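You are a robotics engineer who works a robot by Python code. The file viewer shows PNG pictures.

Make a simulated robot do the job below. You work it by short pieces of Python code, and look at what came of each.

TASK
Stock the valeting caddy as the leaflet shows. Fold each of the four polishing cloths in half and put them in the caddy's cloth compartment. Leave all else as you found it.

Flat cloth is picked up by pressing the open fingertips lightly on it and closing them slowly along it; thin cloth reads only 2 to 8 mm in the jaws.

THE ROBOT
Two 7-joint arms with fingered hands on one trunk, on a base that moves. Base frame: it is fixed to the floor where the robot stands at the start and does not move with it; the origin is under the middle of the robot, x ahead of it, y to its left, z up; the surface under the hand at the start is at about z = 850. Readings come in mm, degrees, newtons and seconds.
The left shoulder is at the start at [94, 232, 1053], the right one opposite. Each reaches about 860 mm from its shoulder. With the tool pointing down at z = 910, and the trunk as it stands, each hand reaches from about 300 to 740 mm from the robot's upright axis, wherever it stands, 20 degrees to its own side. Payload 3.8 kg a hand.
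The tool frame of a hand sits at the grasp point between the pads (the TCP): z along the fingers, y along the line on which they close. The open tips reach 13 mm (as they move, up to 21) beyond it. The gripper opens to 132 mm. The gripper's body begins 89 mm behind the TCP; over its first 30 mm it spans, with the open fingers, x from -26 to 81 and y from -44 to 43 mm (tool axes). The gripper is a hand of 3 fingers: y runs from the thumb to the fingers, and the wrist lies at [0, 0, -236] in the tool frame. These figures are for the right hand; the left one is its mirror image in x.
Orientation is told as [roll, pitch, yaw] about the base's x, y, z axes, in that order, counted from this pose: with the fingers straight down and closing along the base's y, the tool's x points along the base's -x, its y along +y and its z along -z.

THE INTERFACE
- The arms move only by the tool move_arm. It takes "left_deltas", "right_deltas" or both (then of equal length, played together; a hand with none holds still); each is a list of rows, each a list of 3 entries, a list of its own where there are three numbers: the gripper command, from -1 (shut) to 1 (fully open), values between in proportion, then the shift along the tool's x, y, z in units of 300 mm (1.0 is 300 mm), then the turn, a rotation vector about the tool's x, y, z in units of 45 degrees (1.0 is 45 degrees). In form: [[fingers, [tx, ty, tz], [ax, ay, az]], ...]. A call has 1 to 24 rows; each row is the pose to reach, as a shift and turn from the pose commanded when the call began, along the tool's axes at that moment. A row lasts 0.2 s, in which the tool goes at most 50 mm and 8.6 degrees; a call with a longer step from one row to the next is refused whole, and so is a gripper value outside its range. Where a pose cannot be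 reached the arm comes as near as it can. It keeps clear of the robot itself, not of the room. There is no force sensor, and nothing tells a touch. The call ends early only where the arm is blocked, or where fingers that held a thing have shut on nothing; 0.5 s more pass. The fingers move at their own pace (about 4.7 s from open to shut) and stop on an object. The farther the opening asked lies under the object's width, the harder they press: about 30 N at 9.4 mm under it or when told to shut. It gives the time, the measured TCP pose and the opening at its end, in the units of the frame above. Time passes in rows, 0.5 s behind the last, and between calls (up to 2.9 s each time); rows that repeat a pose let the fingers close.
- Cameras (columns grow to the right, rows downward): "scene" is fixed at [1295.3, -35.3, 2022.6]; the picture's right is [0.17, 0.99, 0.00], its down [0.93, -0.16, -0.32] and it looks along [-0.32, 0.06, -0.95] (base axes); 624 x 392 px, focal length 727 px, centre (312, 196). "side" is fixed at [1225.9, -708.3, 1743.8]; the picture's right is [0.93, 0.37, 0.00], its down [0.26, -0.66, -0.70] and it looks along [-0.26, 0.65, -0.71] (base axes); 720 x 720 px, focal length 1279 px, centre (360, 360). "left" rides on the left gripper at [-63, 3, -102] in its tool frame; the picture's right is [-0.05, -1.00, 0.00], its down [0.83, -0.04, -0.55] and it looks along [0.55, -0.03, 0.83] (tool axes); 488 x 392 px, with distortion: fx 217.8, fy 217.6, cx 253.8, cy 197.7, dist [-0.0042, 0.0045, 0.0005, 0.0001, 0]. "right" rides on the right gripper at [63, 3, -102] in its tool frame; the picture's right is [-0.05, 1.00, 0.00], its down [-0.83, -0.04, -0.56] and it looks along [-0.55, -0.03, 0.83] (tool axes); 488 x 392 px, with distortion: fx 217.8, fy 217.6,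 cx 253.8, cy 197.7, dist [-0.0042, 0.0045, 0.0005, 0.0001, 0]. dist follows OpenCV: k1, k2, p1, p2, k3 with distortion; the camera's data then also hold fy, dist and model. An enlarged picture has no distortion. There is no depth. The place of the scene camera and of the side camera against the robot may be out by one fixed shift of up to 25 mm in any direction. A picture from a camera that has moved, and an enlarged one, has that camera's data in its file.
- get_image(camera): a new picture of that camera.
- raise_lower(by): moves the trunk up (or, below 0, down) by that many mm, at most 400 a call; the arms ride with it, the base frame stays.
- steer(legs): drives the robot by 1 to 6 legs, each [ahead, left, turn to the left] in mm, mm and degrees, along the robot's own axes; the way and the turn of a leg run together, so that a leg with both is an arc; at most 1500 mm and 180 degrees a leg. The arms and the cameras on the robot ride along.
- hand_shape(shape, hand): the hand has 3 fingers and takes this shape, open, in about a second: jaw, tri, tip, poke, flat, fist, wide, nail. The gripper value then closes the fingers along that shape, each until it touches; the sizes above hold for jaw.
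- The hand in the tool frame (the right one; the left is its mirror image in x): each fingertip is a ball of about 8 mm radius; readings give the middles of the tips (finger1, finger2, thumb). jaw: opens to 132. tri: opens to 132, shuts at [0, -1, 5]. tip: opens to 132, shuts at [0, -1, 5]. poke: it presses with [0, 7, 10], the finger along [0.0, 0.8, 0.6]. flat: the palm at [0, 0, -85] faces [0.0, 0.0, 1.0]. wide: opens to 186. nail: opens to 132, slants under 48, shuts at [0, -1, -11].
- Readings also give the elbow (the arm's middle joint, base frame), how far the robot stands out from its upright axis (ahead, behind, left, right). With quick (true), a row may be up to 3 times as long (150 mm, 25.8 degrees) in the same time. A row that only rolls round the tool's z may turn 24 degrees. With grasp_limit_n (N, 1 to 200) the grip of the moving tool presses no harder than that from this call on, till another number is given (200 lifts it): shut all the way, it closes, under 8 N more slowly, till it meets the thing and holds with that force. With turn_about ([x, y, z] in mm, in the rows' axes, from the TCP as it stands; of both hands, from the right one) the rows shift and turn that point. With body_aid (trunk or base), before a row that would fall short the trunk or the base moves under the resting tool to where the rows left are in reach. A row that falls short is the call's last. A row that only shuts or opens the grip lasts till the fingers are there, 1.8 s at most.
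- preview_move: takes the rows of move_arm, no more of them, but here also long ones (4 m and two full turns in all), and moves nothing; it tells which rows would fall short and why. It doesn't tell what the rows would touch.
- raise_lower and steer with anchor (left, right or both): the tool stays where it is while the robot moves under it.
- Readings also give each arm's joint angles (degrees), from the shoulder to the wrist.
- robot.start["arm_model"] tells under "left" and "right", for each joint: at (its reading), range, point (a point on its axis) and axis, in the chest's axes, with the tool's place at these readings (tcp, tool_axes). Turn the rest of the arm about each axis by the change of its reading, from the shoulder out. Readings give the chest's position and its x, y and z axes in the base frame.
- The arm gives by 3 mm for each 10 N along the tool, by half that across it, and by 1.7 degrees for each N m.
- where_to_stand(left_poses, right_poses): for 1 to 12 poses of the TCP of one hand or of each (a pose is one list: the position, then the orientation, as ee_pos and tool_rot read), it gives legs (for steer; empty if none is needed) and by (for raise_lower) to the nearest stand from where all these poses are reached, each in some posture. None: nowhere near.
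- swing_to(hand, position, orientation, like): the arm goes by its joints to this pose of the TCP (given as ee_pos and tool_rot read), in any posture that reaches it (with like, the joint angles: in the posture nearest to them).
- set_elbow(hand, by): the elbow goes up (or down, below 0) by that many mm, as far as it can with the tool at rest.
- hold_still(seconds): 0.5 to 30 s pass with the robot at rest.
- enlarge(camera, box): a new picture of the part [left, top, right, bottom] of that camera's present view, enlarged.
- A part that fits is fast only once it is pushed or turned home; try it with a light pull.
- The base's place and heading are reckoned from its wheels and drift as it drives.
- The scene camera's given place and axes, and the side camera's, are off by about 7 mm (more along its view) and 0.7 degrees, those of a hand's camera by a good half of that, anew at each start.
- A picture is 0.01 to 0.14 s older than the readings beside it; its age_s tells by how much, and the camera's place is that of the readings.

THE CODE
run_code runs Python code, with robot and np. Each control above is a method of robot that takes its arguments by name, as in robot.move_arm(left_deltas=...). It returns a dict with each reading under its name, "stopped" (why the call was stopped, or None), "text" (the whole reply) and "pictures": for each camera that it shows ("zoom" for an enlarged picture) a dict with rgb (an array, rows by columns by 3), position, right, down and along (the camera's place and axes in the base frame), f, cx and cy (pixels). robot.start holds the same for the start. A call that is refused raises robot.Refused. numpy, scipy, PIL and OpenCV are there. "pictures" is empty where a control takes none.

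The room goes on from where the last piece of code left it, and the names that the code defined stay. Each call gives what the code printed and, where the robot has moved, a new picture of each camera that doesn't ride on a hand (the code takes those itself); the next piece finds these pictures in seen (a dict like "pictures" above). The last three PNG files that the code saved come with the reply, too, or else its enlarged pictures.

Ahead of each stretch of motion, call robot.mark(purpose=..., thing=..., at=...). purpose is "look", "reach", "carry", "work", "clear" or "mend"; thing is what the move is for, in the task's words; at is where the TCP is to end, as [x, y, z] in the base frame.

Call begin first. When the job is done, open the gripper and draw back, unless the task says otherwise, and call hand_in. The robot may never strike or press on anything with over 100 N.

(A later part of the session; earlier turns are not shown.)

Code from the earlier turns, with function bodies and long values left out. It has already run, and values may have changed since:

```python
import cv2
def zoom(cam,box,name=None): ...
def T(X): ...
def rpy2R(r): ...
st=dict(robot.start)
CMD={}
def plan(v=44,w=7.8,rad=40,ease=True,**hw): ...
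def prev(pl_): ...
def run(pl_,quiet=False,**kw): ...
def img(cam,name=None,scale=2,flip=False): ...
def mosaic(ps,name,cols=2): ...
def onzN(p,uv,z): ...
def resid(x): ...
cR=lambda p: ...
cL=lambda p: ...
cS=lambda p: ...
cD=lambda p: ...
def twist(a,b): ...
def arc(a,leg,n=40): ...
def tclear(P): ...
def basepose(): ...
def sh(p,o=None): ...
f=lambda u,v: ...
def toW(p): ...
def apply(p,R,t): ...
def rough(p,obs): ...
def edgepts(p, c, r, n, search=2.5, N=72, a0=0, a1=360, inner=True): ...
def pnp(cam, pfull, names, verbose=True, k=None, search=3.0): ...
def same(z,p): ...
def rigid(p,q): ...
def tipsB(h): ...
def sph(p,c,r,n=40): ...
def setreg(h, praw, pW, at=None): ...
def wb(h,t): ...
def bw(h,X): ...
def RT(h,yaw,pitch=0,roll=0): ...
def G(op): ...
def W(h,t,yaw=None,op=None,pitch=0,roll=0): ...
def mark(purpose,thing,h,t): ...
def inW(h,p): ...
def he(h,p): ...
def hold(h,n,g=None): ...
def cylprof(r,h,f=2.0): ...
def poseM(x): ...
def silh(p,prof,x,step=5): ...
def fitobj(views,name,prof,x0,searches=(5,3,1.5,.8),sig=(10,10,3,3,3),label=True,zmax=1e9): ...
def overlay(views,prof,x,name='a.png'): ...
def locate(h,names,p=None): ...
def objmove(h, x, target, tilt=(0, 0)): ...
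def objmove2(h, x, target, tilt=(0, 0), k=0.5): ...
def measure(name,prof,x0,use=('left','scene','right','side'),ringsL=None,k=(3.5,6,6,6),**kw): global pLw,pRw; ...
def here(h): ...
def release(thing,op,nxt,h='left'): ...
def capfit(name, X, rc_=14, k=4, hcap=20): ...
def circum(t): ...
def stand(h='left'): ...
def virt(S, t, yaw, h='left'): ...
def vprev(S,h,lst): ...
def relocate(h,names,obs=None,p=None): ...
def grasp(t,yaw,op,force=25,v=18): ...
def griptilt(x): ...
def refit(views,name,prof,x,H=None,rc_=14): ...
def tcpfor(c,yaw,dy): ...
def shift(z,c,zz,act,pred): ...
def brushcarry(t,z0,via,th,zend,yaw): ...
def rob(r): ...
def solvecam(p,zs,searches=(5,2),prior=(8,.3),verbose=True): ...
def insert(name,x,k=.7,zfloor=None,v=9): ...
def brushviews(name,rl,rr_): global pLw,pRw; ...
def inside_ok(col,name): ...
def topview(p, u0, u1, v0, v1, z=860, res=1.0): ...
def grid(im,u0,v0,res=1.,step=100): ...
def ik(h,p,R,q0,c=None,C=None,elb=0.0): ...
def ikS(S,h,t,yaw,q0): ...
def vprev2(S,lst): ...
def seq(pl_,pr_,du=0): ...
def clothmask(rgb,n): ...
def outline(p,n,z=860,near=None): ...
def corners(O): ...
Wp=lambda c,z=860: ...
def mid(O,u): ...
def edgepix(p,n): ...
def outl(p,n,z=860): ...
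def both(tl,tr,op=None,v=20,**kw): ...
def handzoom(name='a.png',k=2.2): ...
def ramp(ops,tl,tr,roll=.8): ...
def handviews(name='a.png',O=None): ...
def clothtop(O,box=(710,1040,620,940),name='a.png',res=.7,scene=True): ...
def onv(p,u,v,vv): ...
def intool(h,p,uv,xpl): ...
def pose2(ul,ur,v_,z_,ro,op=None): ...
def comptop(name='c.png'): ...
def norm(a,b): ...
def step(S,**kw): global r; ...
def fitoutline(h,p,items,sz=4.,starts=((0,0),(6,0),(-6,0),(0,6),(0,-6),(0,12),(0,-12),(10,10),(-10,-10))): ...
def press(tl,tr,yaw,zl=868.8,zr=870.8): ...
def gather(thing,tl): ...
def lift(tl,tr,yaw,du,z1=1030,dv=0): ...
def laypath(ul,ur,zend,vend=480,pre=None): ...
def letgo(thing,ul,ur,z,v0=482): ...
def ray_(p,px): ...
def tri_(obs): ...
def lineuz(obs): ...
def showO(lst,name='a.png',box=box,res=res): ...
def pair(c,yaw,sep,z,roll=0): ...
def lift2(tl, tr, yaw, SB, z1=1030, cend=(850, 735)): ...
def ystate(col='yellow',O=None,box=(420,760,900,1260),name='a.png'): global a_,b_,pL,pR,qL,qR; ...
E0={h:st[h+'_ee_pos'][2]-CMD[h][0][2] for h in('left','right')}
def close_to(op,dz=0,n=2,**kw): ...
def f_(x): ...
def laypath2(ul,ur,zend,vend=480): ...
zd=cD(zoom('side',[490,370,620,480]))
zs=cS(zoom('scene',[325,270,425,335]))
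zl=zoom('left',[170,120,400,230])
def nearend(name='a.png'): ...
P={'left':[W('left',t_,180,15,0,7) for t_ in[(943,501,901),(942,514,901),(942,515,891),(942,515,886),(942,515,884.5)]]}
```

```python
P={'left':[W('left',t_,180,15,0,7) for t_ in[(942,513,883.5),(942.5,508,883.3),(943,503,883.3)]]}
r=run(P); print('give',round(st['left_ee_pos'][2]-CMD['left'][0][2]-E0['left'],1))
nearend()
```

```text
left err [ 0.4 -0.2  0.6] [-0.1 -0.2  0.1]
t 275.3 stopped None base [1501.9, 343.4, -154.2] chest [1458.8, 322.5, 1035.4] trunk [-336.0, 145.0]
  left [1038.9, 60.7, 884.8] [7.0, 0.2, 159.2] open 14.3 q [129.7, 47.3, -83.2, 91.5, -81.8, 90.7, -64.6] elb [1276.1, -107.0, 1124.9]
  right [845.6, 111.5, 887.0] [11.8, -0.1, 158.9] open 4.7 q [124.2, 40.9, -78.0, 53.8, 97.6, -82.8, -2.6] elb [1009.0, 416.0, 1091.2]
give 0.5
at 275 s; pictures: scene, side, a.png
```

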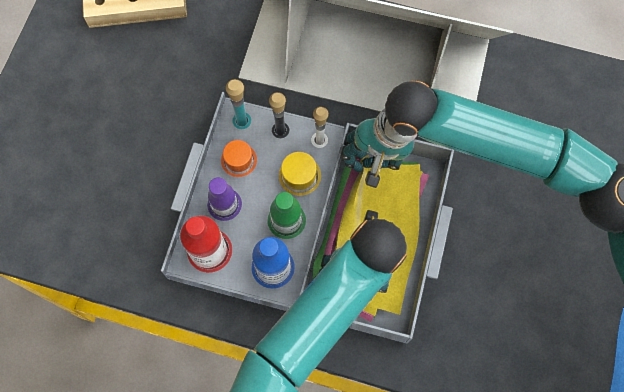

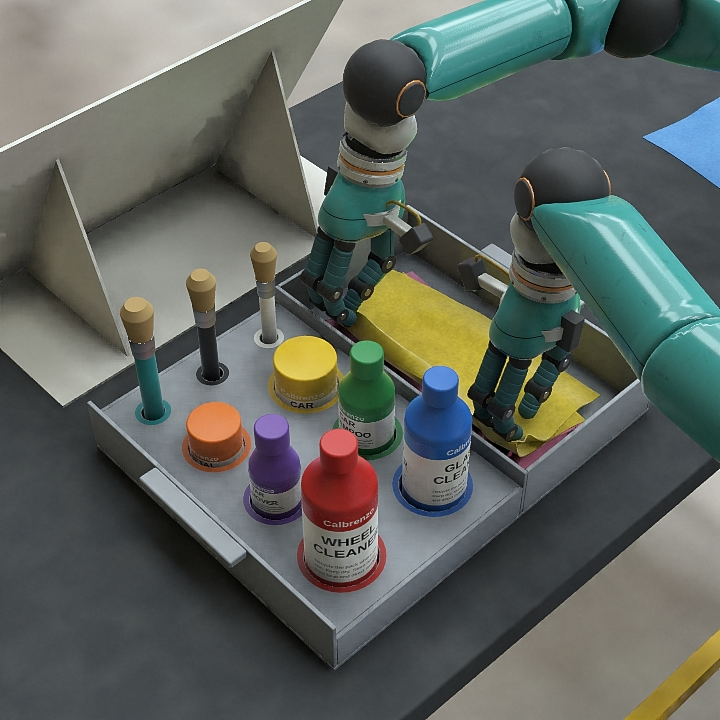

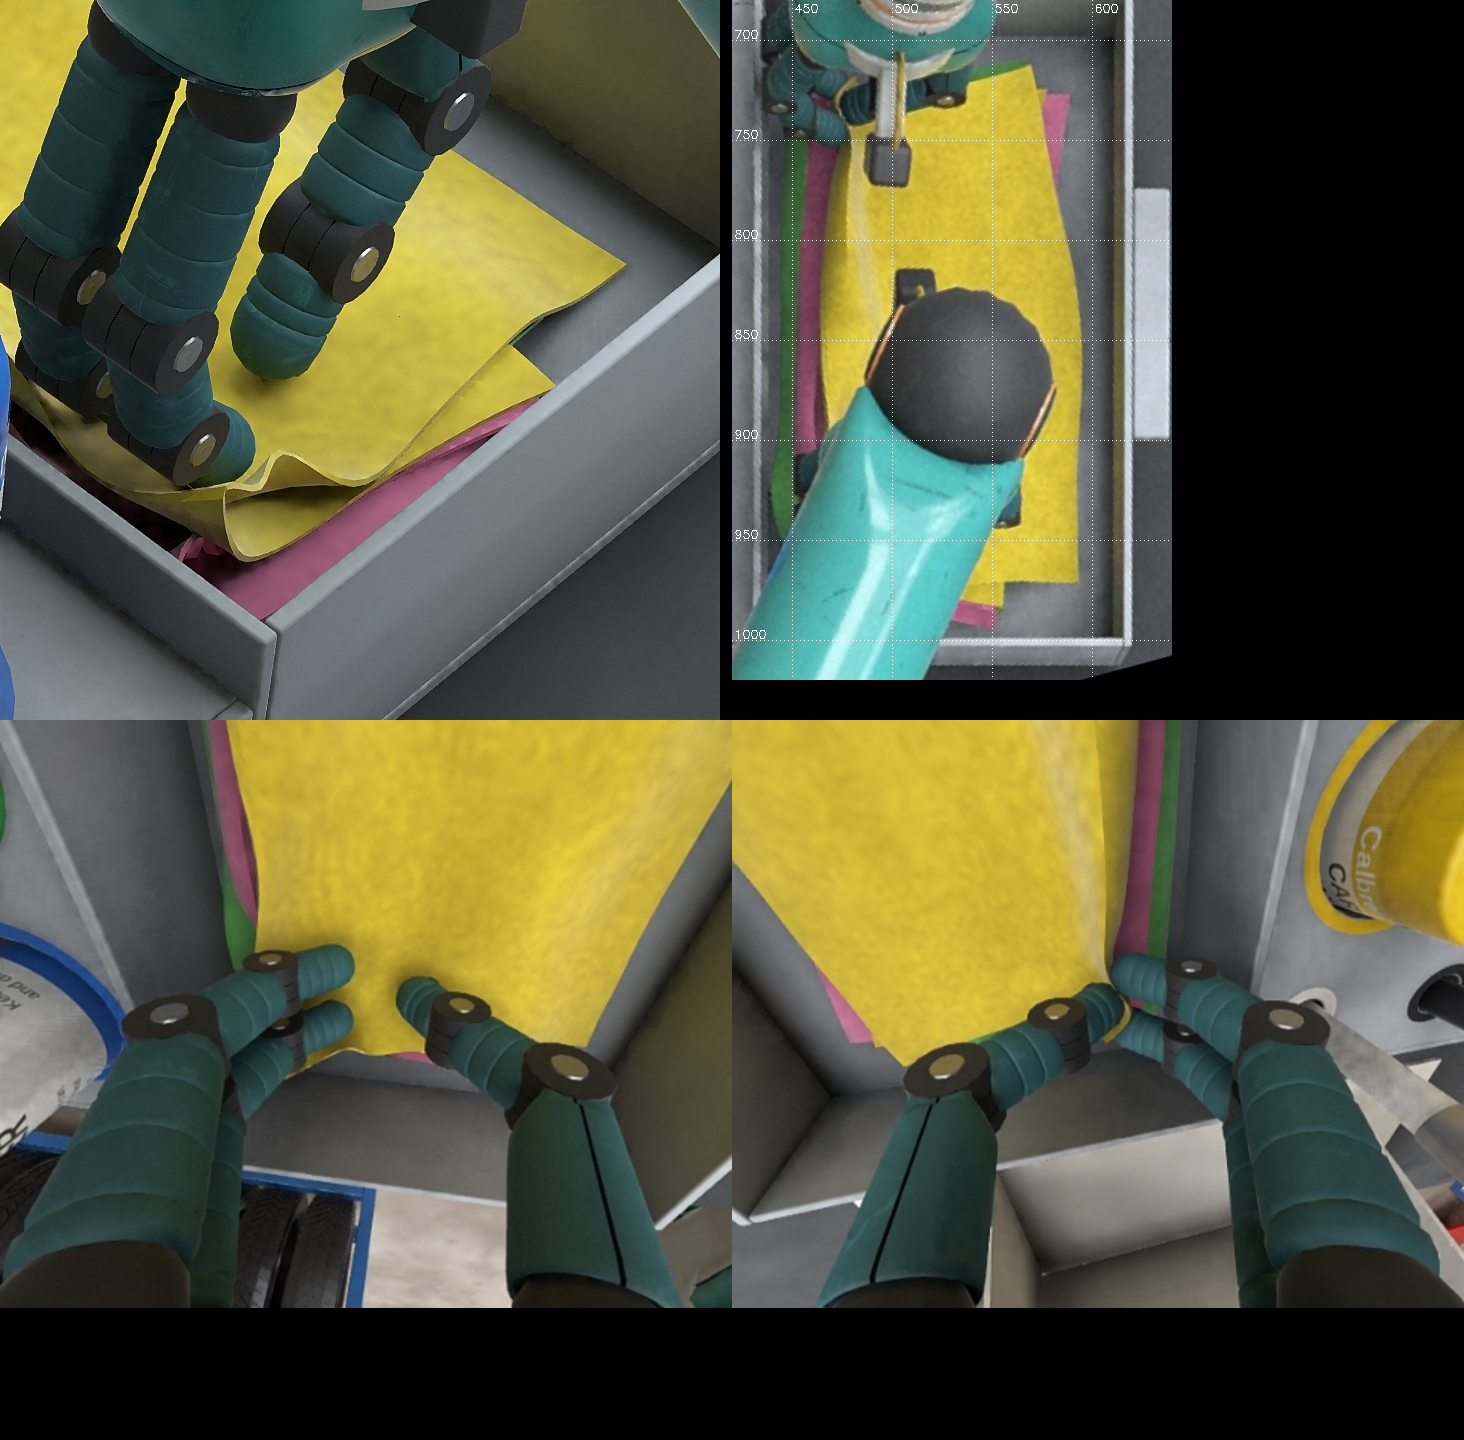

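```python
P={'left':[W('left',t_,180,15,0,7) for t_ in[(942.5,507,883.3),(942,514,883.3),(941.5,521,883.3),(941,524,883.5),(941,524,895),(943,518,912),(946,506,920)]]}
r=run(P)
nearend()
```

```text
left err [0.5 0.1 0.9] [-0.  -0.1  0. ]
t 277.1 stopped None base [1501.9, 343.4, -154.2] chest [1458.8, 322.6, 1035.4] trunk [-336.0, 145.0]
  left [1042.9, 62.7, 921.8] [7.0, 0.1, 159.1] open 14.3 q [132.5, 47.9, -81.0, 90.6, -79.3, 94.3, -65.2] elb [1278.9, -105.0, 1141.0]
  right [845.6, 111.5, 887.0] [11.8, -0.1, 158.9] open 4.7 q [124.2, 40.9, -78.0, 53.8, 97.6, -82.8, -2.6] elb [1009.0, 416.0, 1091.2]
at 277 s; pictures: scene, side, a.png
```

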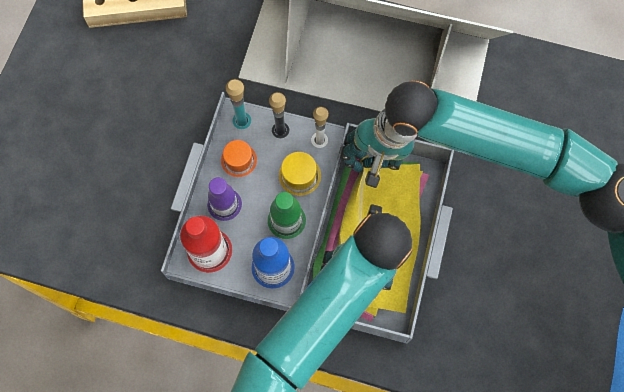

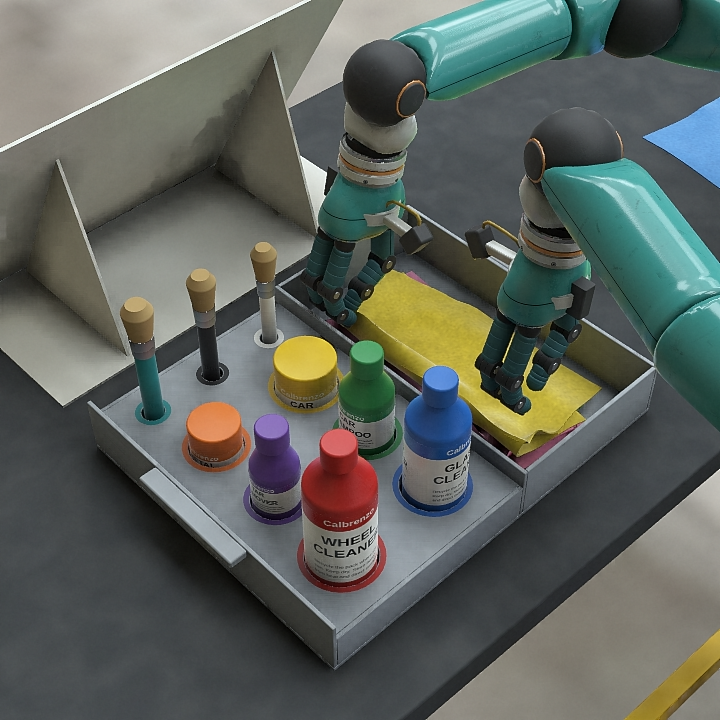

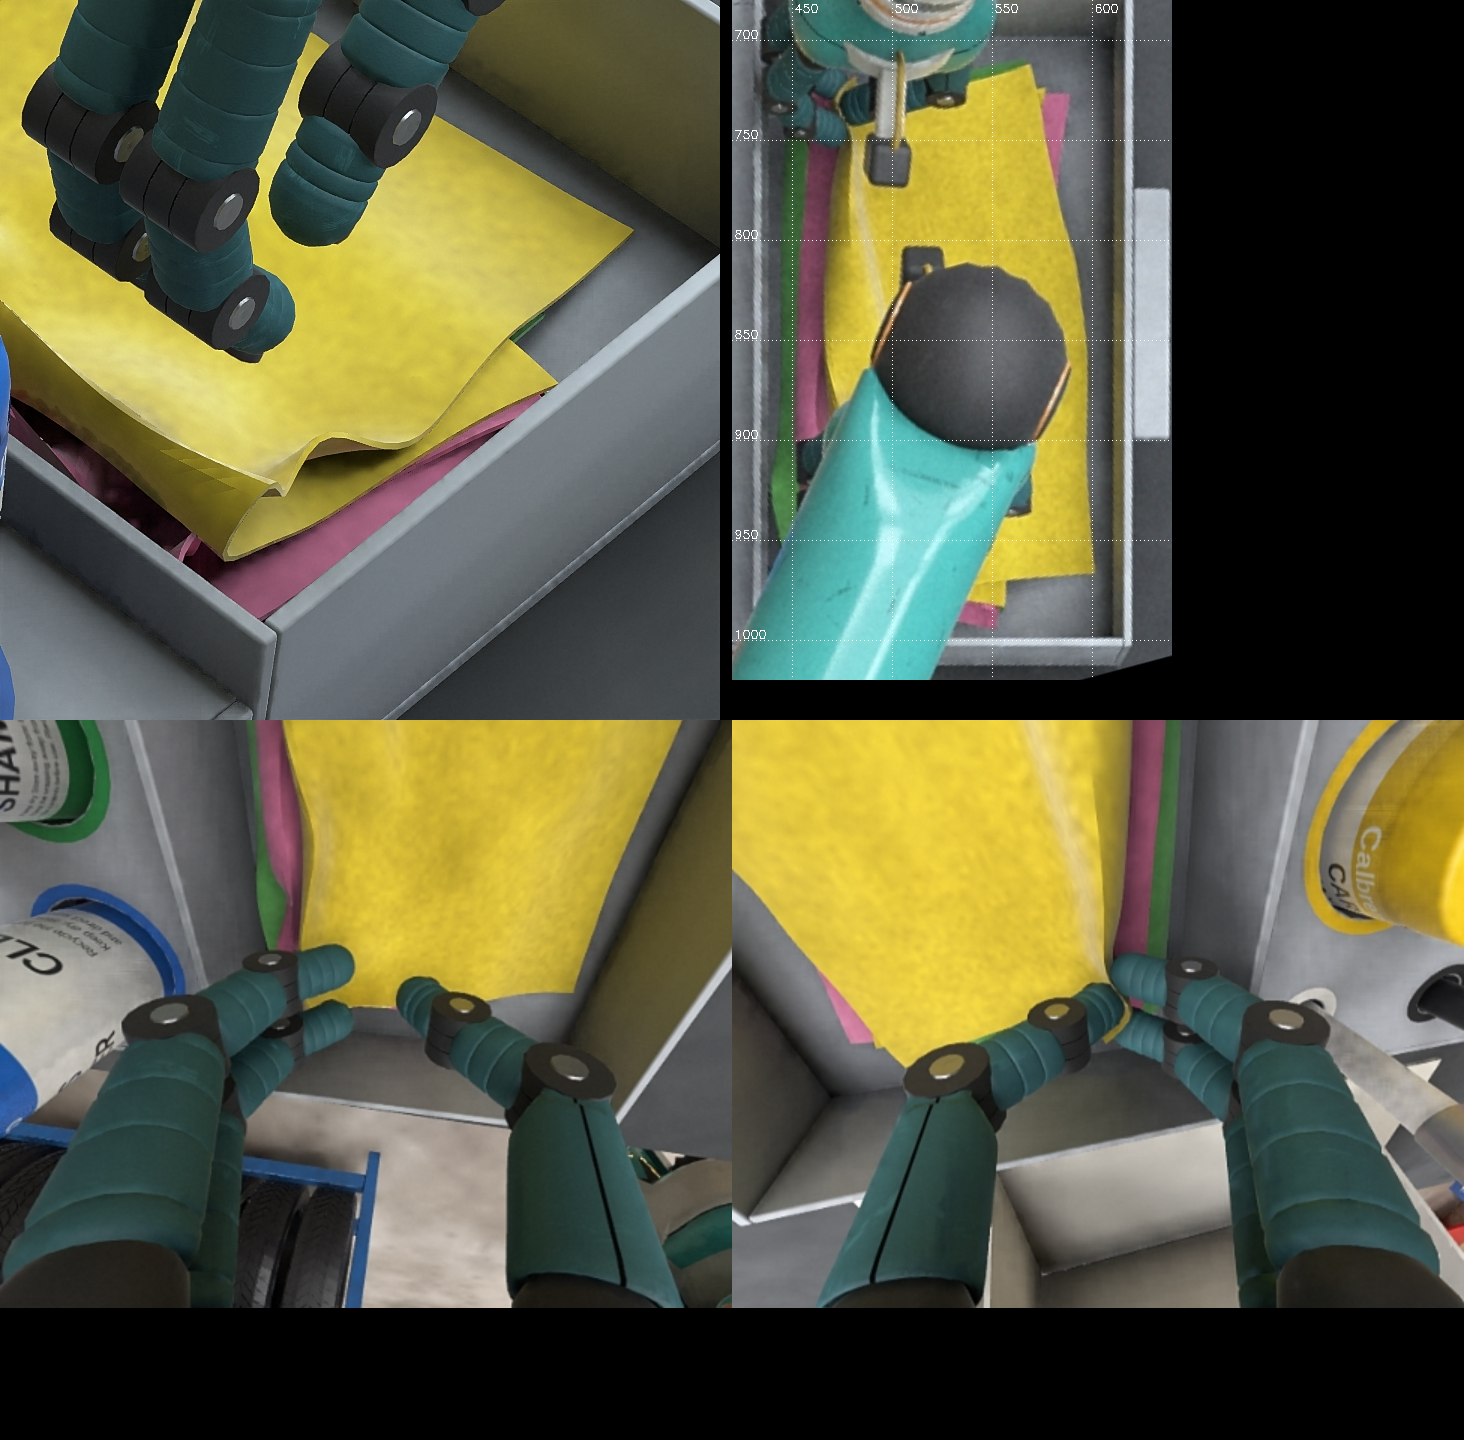

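```python
P={'left':[W('left',t_,180,15,0,ro) for t_,ro in[((938,524,916),10),((928,540,904),13),((926,543,890),14),((926,543,883),14),((926,543,880.3),14)]]}
rr=prev(P)
r=run(P); print('give',round(st['left_ee_pos'][2]-CMD['left'][0][2]-E0['left'],1))
nearend()
```

```text
5 rows; every row is in reach
left fingertips at the last pose, as now bent (base frame): [[1020.0, 93.0, 880.0], [1042.0, 84.0, 879.0], [1042.0, 118.0, 874.0]]
left err [0.6 0.3 1.5] [ 0.  -0.2  0.1]
t 278.4 stopped None base [1501.9, 343.4, -154.2] chest [1459.2, 322.7, 1036.4] trunk [-336.0, 145.0]
  left [1037.6, 104.6, 882.7] [13.9, 0.2, 159.2] open 13.9 q [133.0, 39.6, -85.7, 92.8, -85.4, 92.0, -55.7] elb [1251.1, -68.0, 1135.1]
  right [845.8, 111.6, 887.3] [11.8, -0.1, 158.9] open 4.7 q [124.1, 40.9, -78.0, 53.8, 97.6, -82.7, -2.7] elb [1010.0, 416.2, 1091.1]
give 1.4
at 278 s; pictures: scene, side, a.png
```

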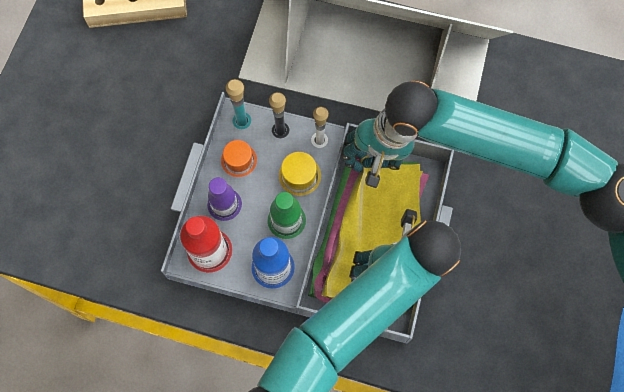

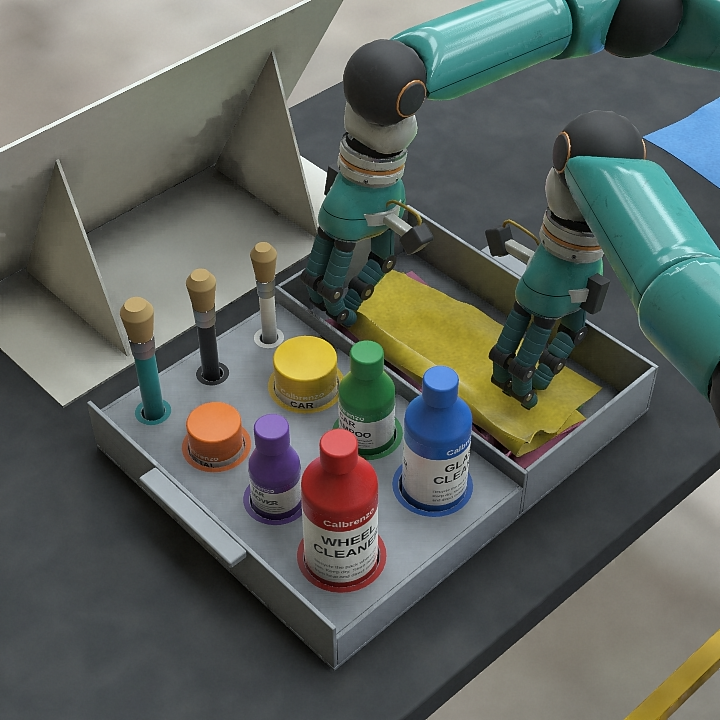

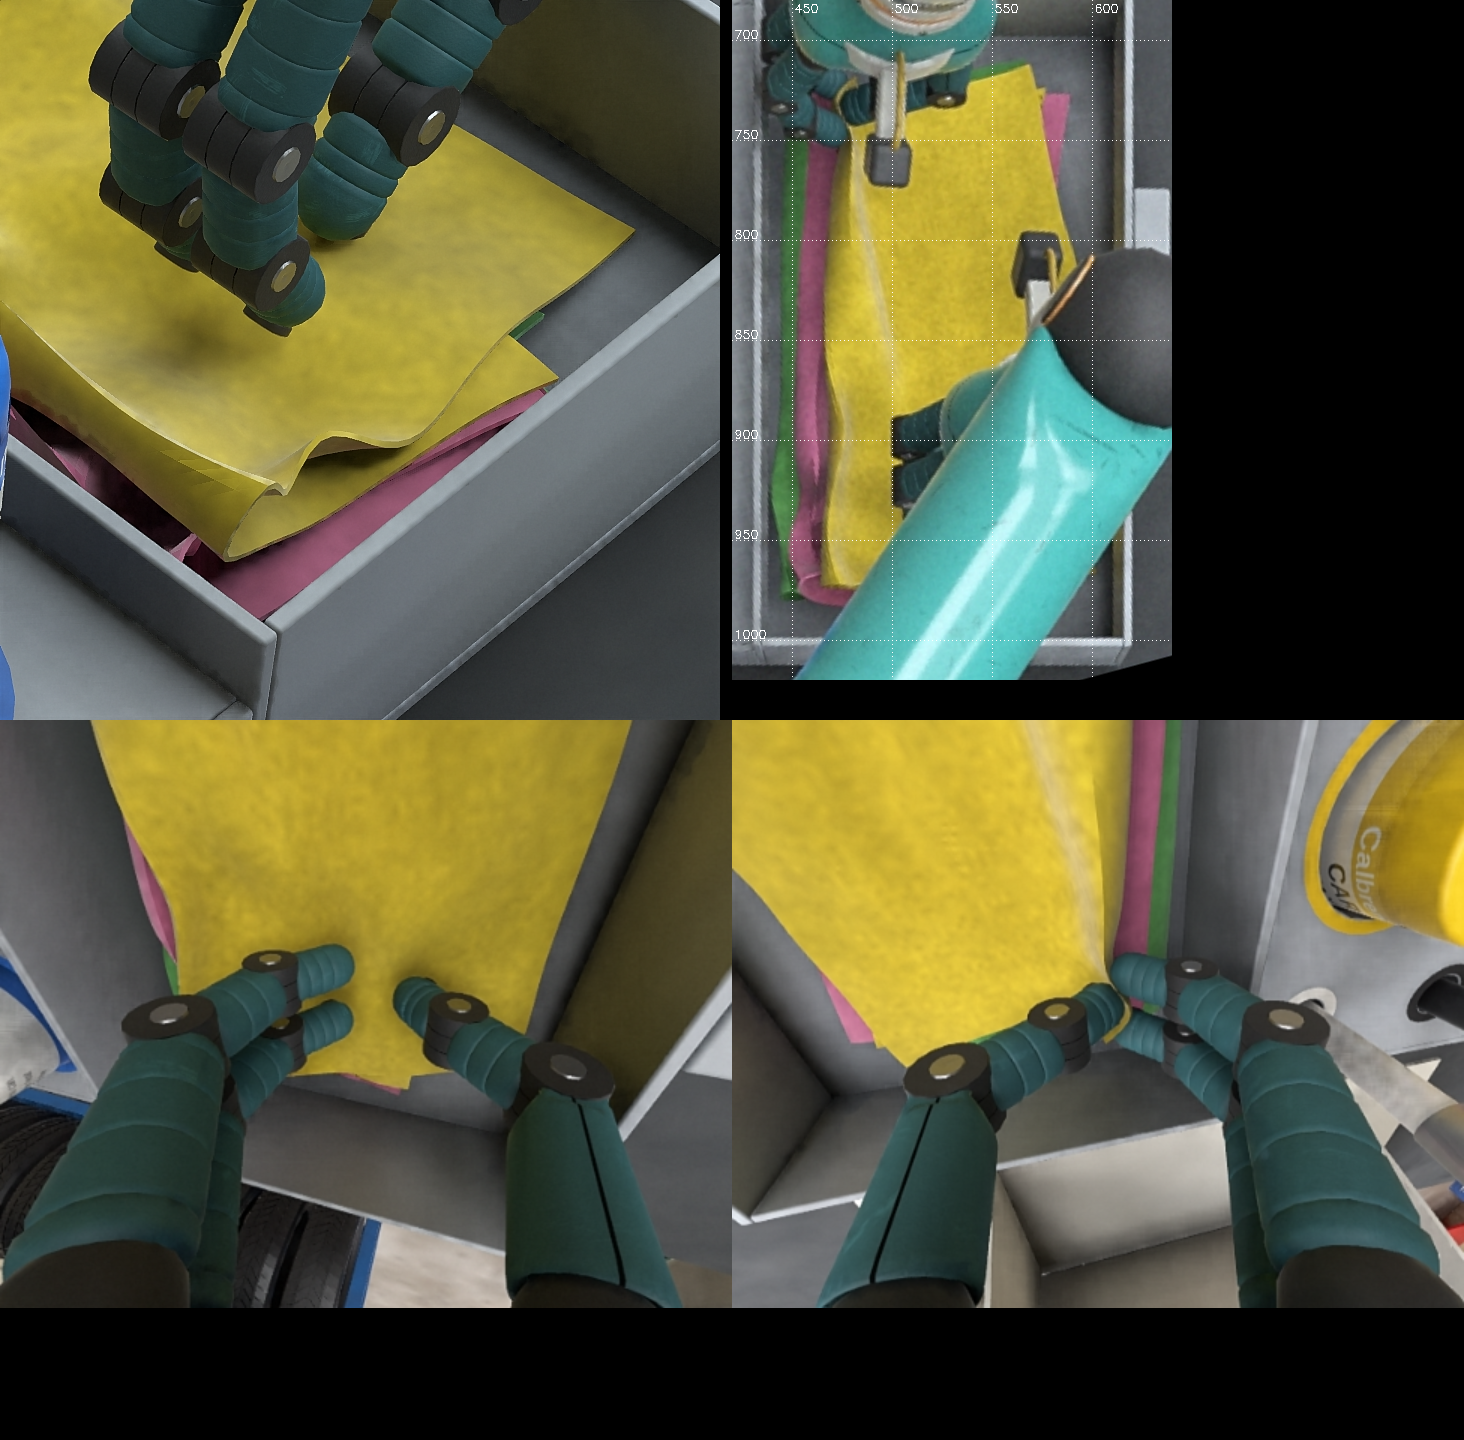

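```python
P={'left':[W('left',t_,180,15,0,14) for t_ in[(926.3,539,880.5),(926.6,535,880.5)]]}
r=run(P); print('give',round(st['left_ee_pos'][2]-CMD['left'][0][2]-E0['left'],1))
nearend()
```

```text
left err [-0.1  0.8  1.6] [ 0.2 -0.2  0.1]
t 279.1 stopped None base [1501.9, 343.4, -154.2] chest [1459.2, 322.6, 1036.3] trunk [-336.0, 145.0]
  left [1034.6, 97.4, 883.0] [13.8, 0.1, 159.2] open 15.5 q [132.7, 40.4, -85.7, 92.5, -85.5, 91.9, -56.8] elb [1253.1, -72.0, 1134.1]
  right [845.6, 111.7, 887.1] [11.8, -0.1, 158.9] open 4.7 q [124.1, 40.9, -78.0, 53.8, 97.6, -82.7, -2.7] elb [1010.0, 416.2, 1091.1]
give 1.5
at 279 s; pictures: scene, side, a.png
```

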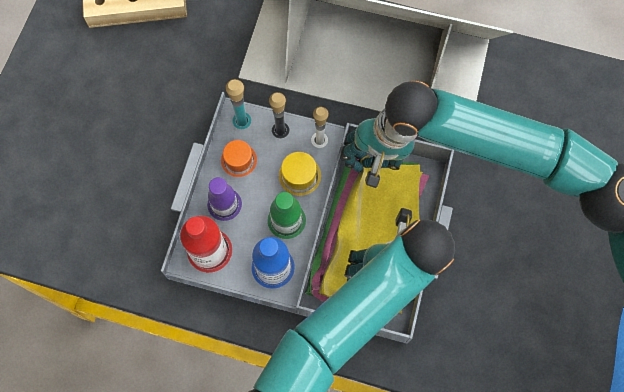

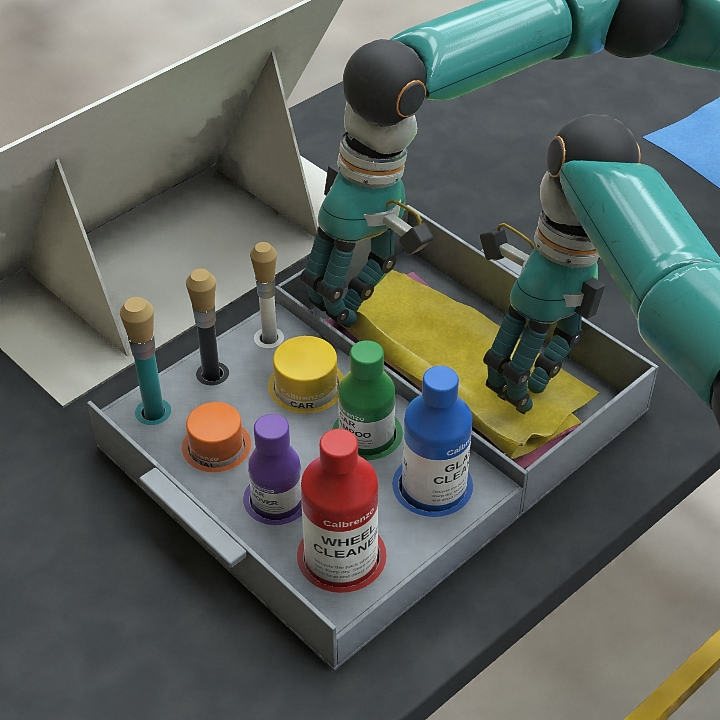

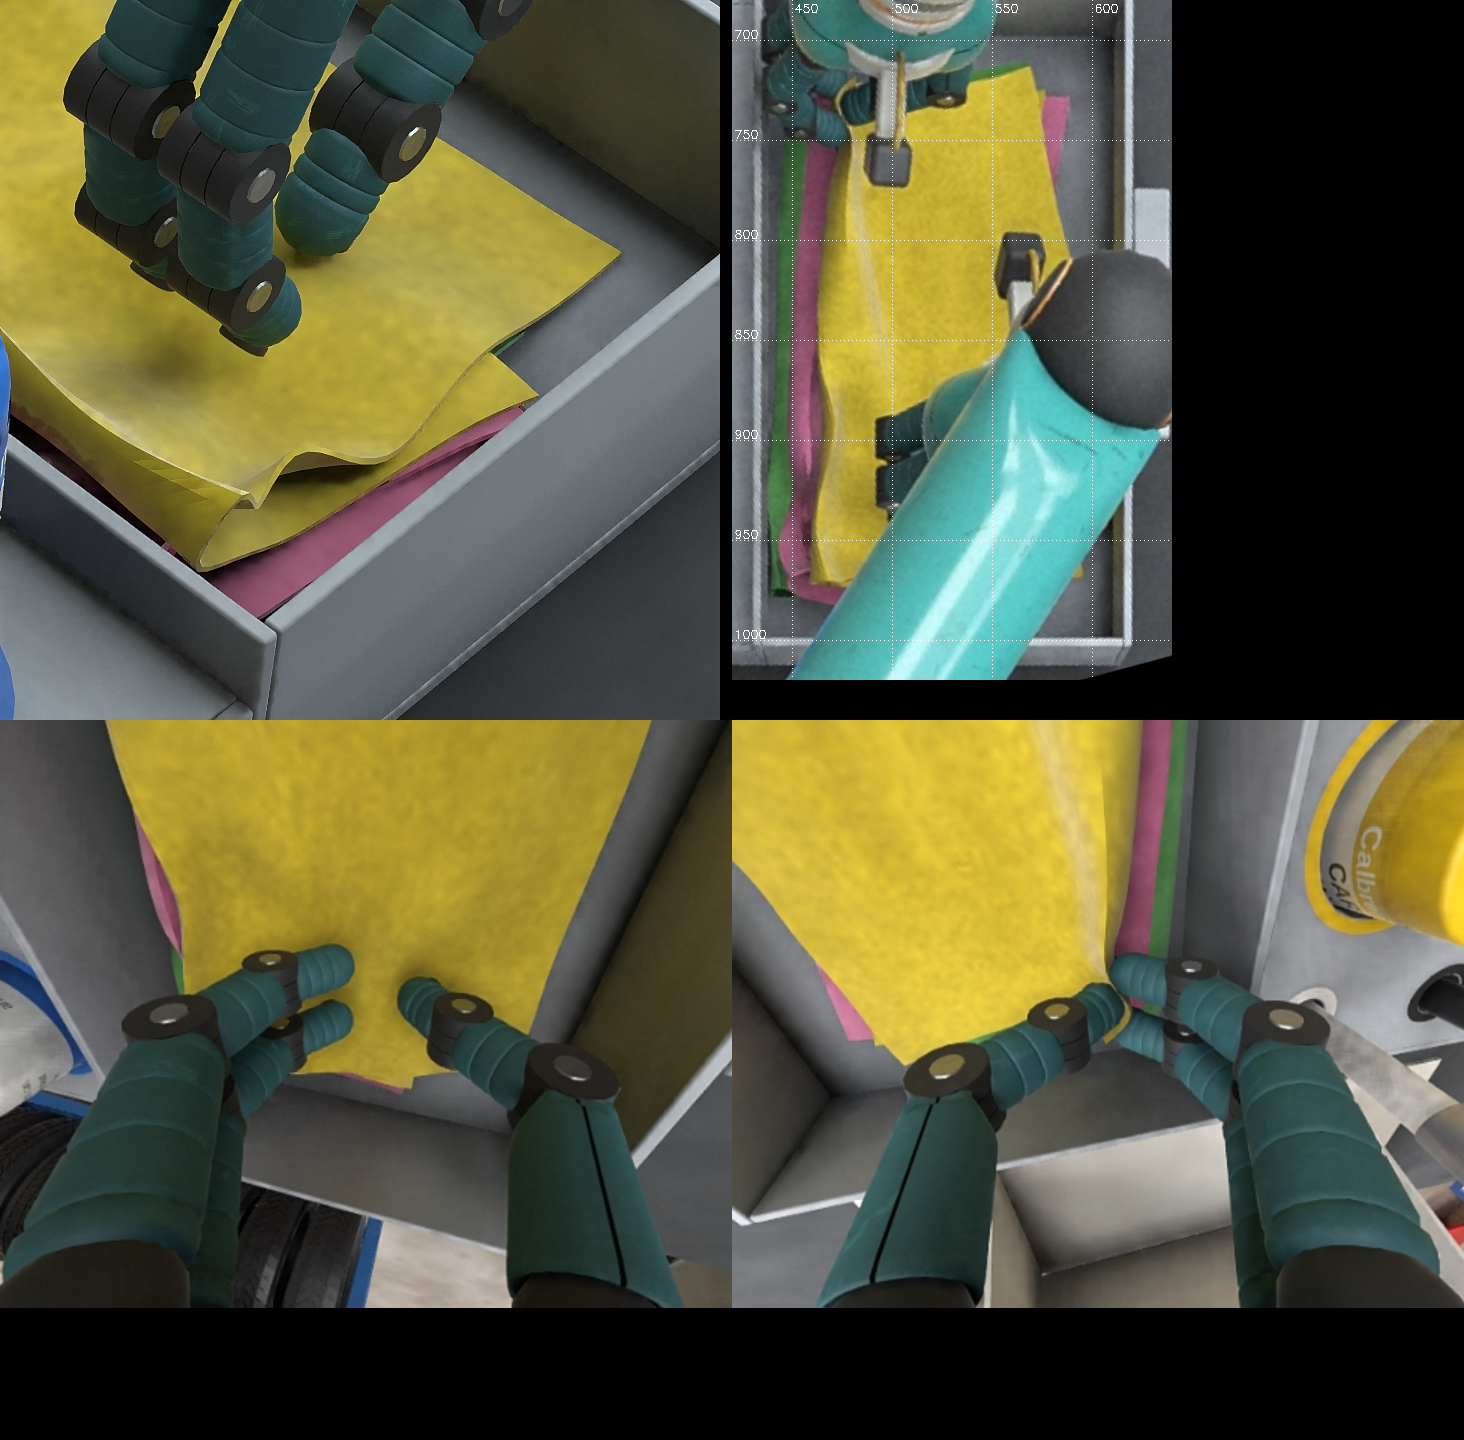

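```python
p=he('left',img('left')); Rt=rpy2R(st['left_tool_rot']); tp_=np.array(st['left_ee_pos'])
def toolpt(px,x):
    X=onzN(p,np.array([px])/1.5,800)[0]; o=Rt.T@(np.array(p['position'])-tp_); d=Rt.T@(X-p['position']); return (o+d*(x-o[0])/d[0]).round(1)
for n_,px,x in[('th mid',(575,348),-11),('th mid rim',(620,365),-11),('th dist',(465,286),-10),('th dist rim',(493,292),-10),('f mid',(170,293),-23),('f mid rim',(122,305),-23),('f dist',(270,239),-22),('f dist rim',(243,242),-22)]: print(n_,toolpt(px,x))
print(st['left_fingertips'])
```

```text
th mid [-11. -48. -44.]
th mid rim [-11.  -55.7 -49.1]
th dist [-10.  -28.  -16.3]
th dist rim [-10.  -35.9 -19.1]
f mid [-23.   41.5 -45.6]
f mid rim [-23.   48.  -50.3]
f dist [-22.   29.9 -15. ]
f dist rim [-22.   36.6 -17.8]
[[-11.8, 16.5, 5.4], [11.8, 16.4, 6.7], [-0.1, -16.9, 3.4]]
at 279 s; pictures: none, as the robot has not moved
```

```python
P={'left':[W('left',t_,180,op,0,ro) for t_,ro,op in[((926.4,538,880.3),12,15),((926,542,879.6),9,15),((925.6,546,878.8),6,15),((925.3,549.5,878.3),4,15),((925,552,878.4),2,15),((925,552,892),2,15),((930,540,910),4,15),((940,520,922),7,22),((948,503,925),9,30)]]}
r=run(P)
nearend()
```

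```text
left err [ 0.4  0.1 -0.2] [0.2 0.2 0. ]
t 281.3 stopped None base [1501.9, 343.4, -154.2] chest [1459.0, 322.5, 1035.0] trunk [-336.0, 145.0]
  left [1043.6, 59.2, 925.7] [8.9, -0.2, 159.1] open 28.5 q [134.3, 48.3, -82.8, 91.8, -79.6, 93.8, -64.6] elb [1282.0, -104.0, 1149.0]
  right [845.6, 111.6, 886.9] [11.8, -0.1, 158.9] open 4.7 q [124.2, 40.9, -78.0, 53.8, 97.6, -82.8, -2.6] elb [1009.0, 416.1, 1091.0]
at 281 s; pictures: scene, side, a.png
```

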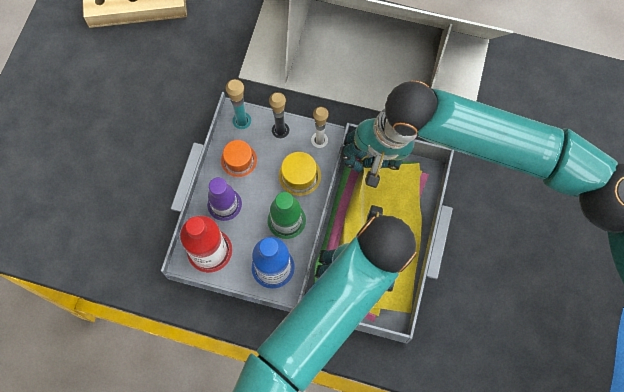

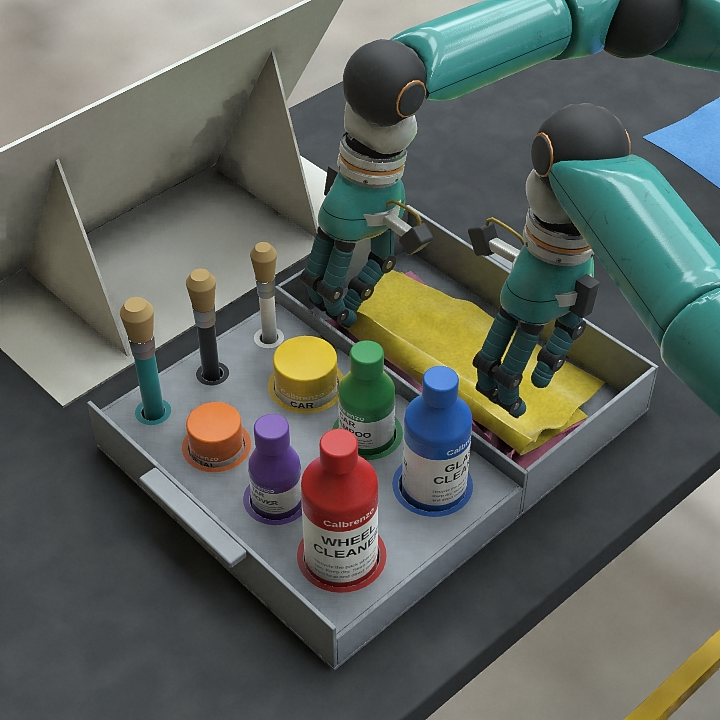

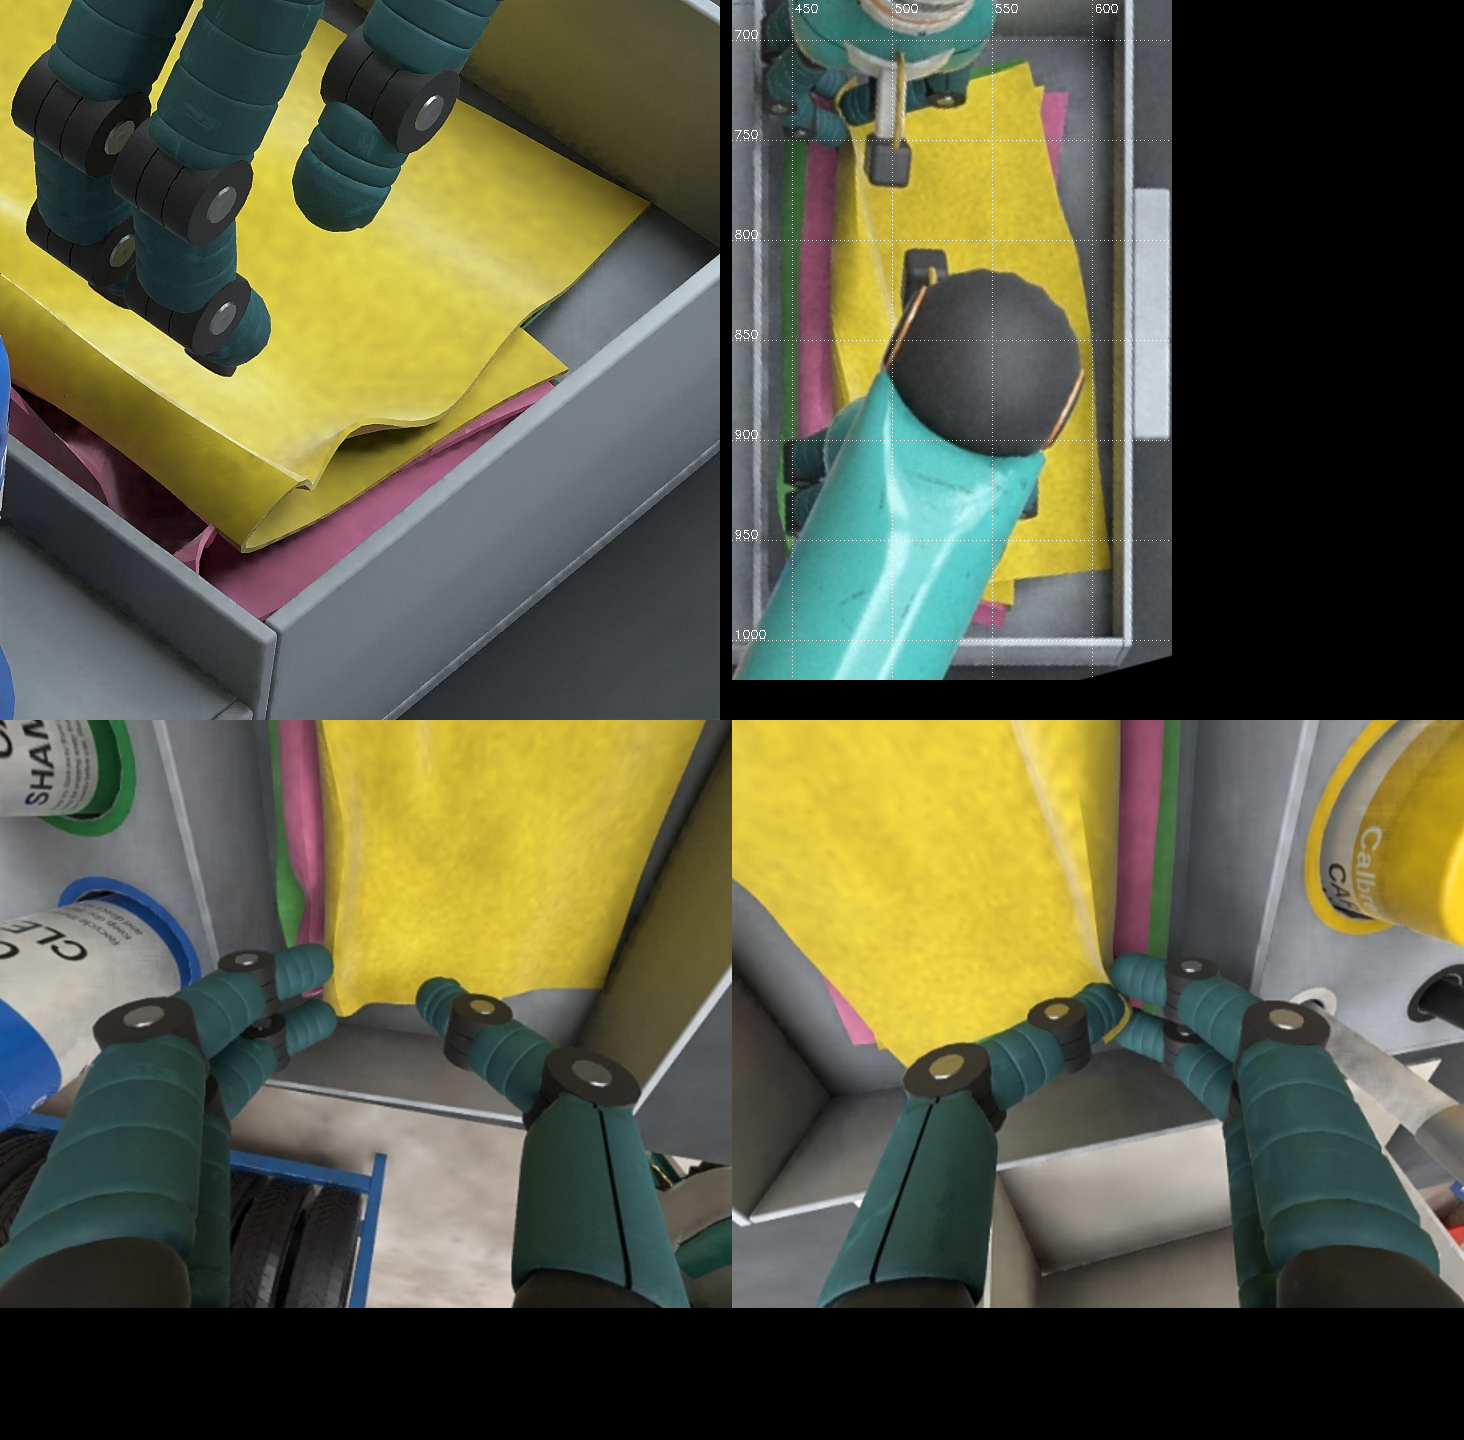

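```python
zd=cD(zoom('side',[470,350,620,480])); zl=zoom('left',[180,60,320,215]); ql=inW('left',he('left',zl))
mosaic([zd['rgb'],cv2.resize(zl['rgb'],None,fx=1.8,fy=1.8)],'a.png')
pL=img('left'); qL=inW('left',he('left',pL))
def sideplane(px1,px2):
    o,d1=ray_(zd,px1);_,d2=ray_(zd,px2); return o,np.cross(d1,d2)
def hit(pl_,q,px):
    o,n_=pl_; X=onzN(q,np.array([px]),800)[0]; o2=np.array(q['position']); d=X-o2; return T(o2+d*((o-o2)@n_)/(d@n_)).round(1)
c=sideplane((302,481),(0,275))
print('crest',[hit(c,qL,np.array(px)/1.5) for px in[(342,294),(347,240),(353,180),(357,130)]])
c=sideplane((245,548),(20,385))
print('front foot',[hit(c,qL,np.array(px)/1.5) for px in[(325,275),(325,220),(325,150)]])
```

```text
crest [array([975.8, 483.1, 893.7]), array([948.3, 484.9, 890.1]), array([922.4, 486.7, 886.5]), array([903.5, 487.7, 884.3])]
front foot [array([972.8, 471.2, 882.7]), array([943.4, 472. , 881.2]), array([912.7, 472.8, 879.7])]
at 281 s; pictures: a.png
```

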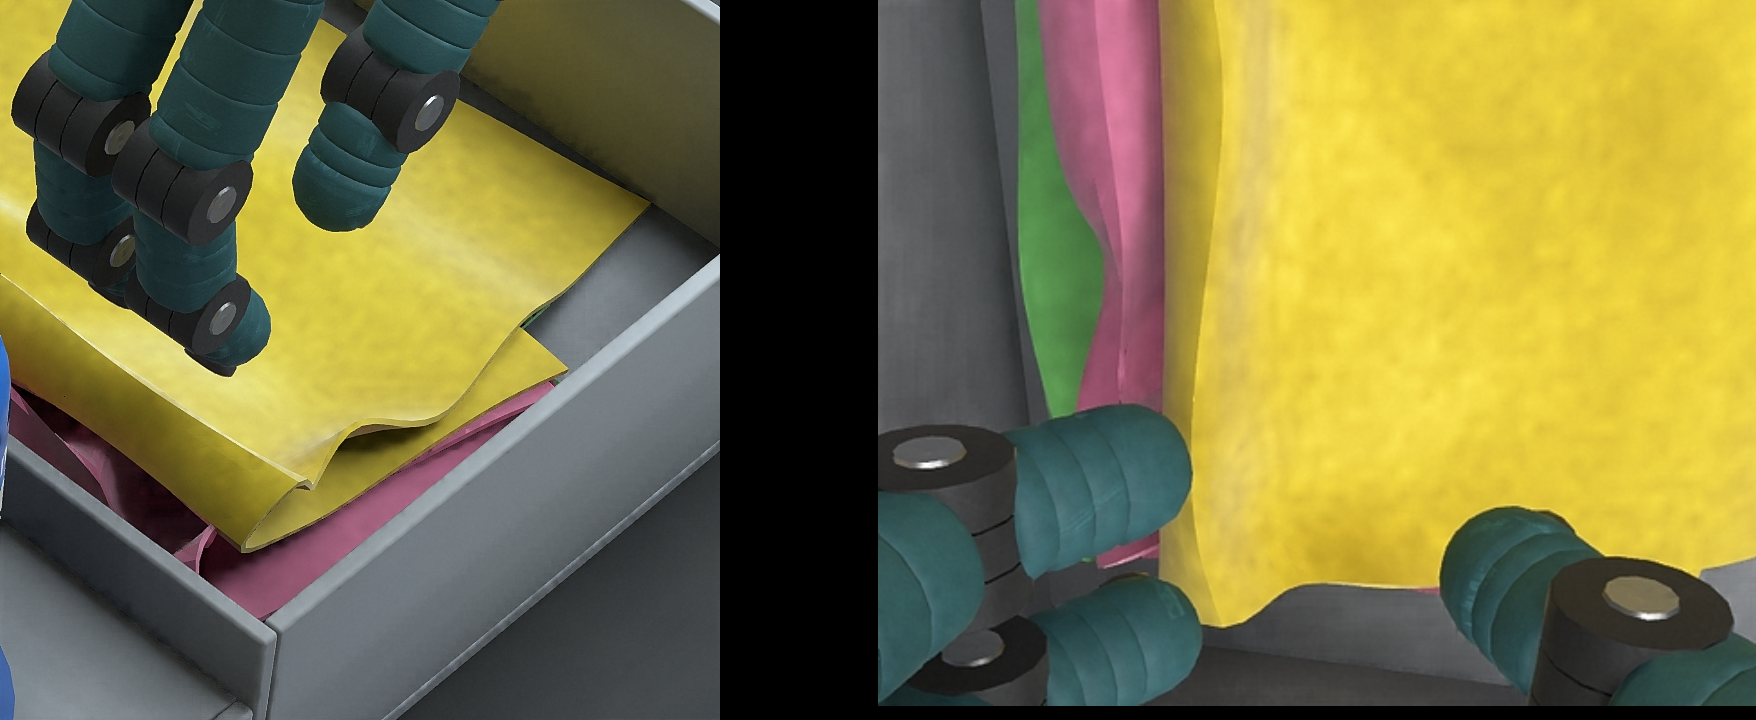

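```python
mark('mend','match the corners of the yellow polishing cloth','left',(934,581,876))
P=plan(left=[W('left',(940,545,935),225,32,-2,5),W('left',(934,576,925),270,32,-6,2.5),W('left',(934,578,897),270,32,-6,2.5)],v=20,w=8.4,rad=15)
rr=prev(P)
if 'every row' in rr['text']:
    r=run(P); E0['left']=st['left_ee_pos'][2]-CMD['left'][0][2]; nearend()
```

```text
14 rows; every row is in reach
left fingertips at the last pose, as now bent (base frame): [[1074.0, 114.0, 895.0], [1082.0, 137.0, 892.0], [1035.0, 142.0, 893.0]]
left err [ 0.5  0.6 -0.1] [-0.2 -0.  -0.1]
t 284.5 stopped None base [1501.9, 343.4, -154.2] chest [1459.0, 322.5, 1036.5] trunk [-336.0, 145.0]
  left [1057.4, 134.7, 897.8] [2.6, -6.2, -111.1] open 30.1 q [138.1, 39.6, -89.2, 91.7, -73.0, 88.2, 32.8] elb [1256.2, -58.9, 1160.1]
  right [845.6, 111.5, 887.1] [11.8, -0.1, 158.9] open 4.7 q [124.1, 40.9, -78.0, 53.8, 97.6, -82.7, -2.6] elb [1010.1, 416.0, 1091.0]
at 285 s; pictures: scene, side, a.png
```

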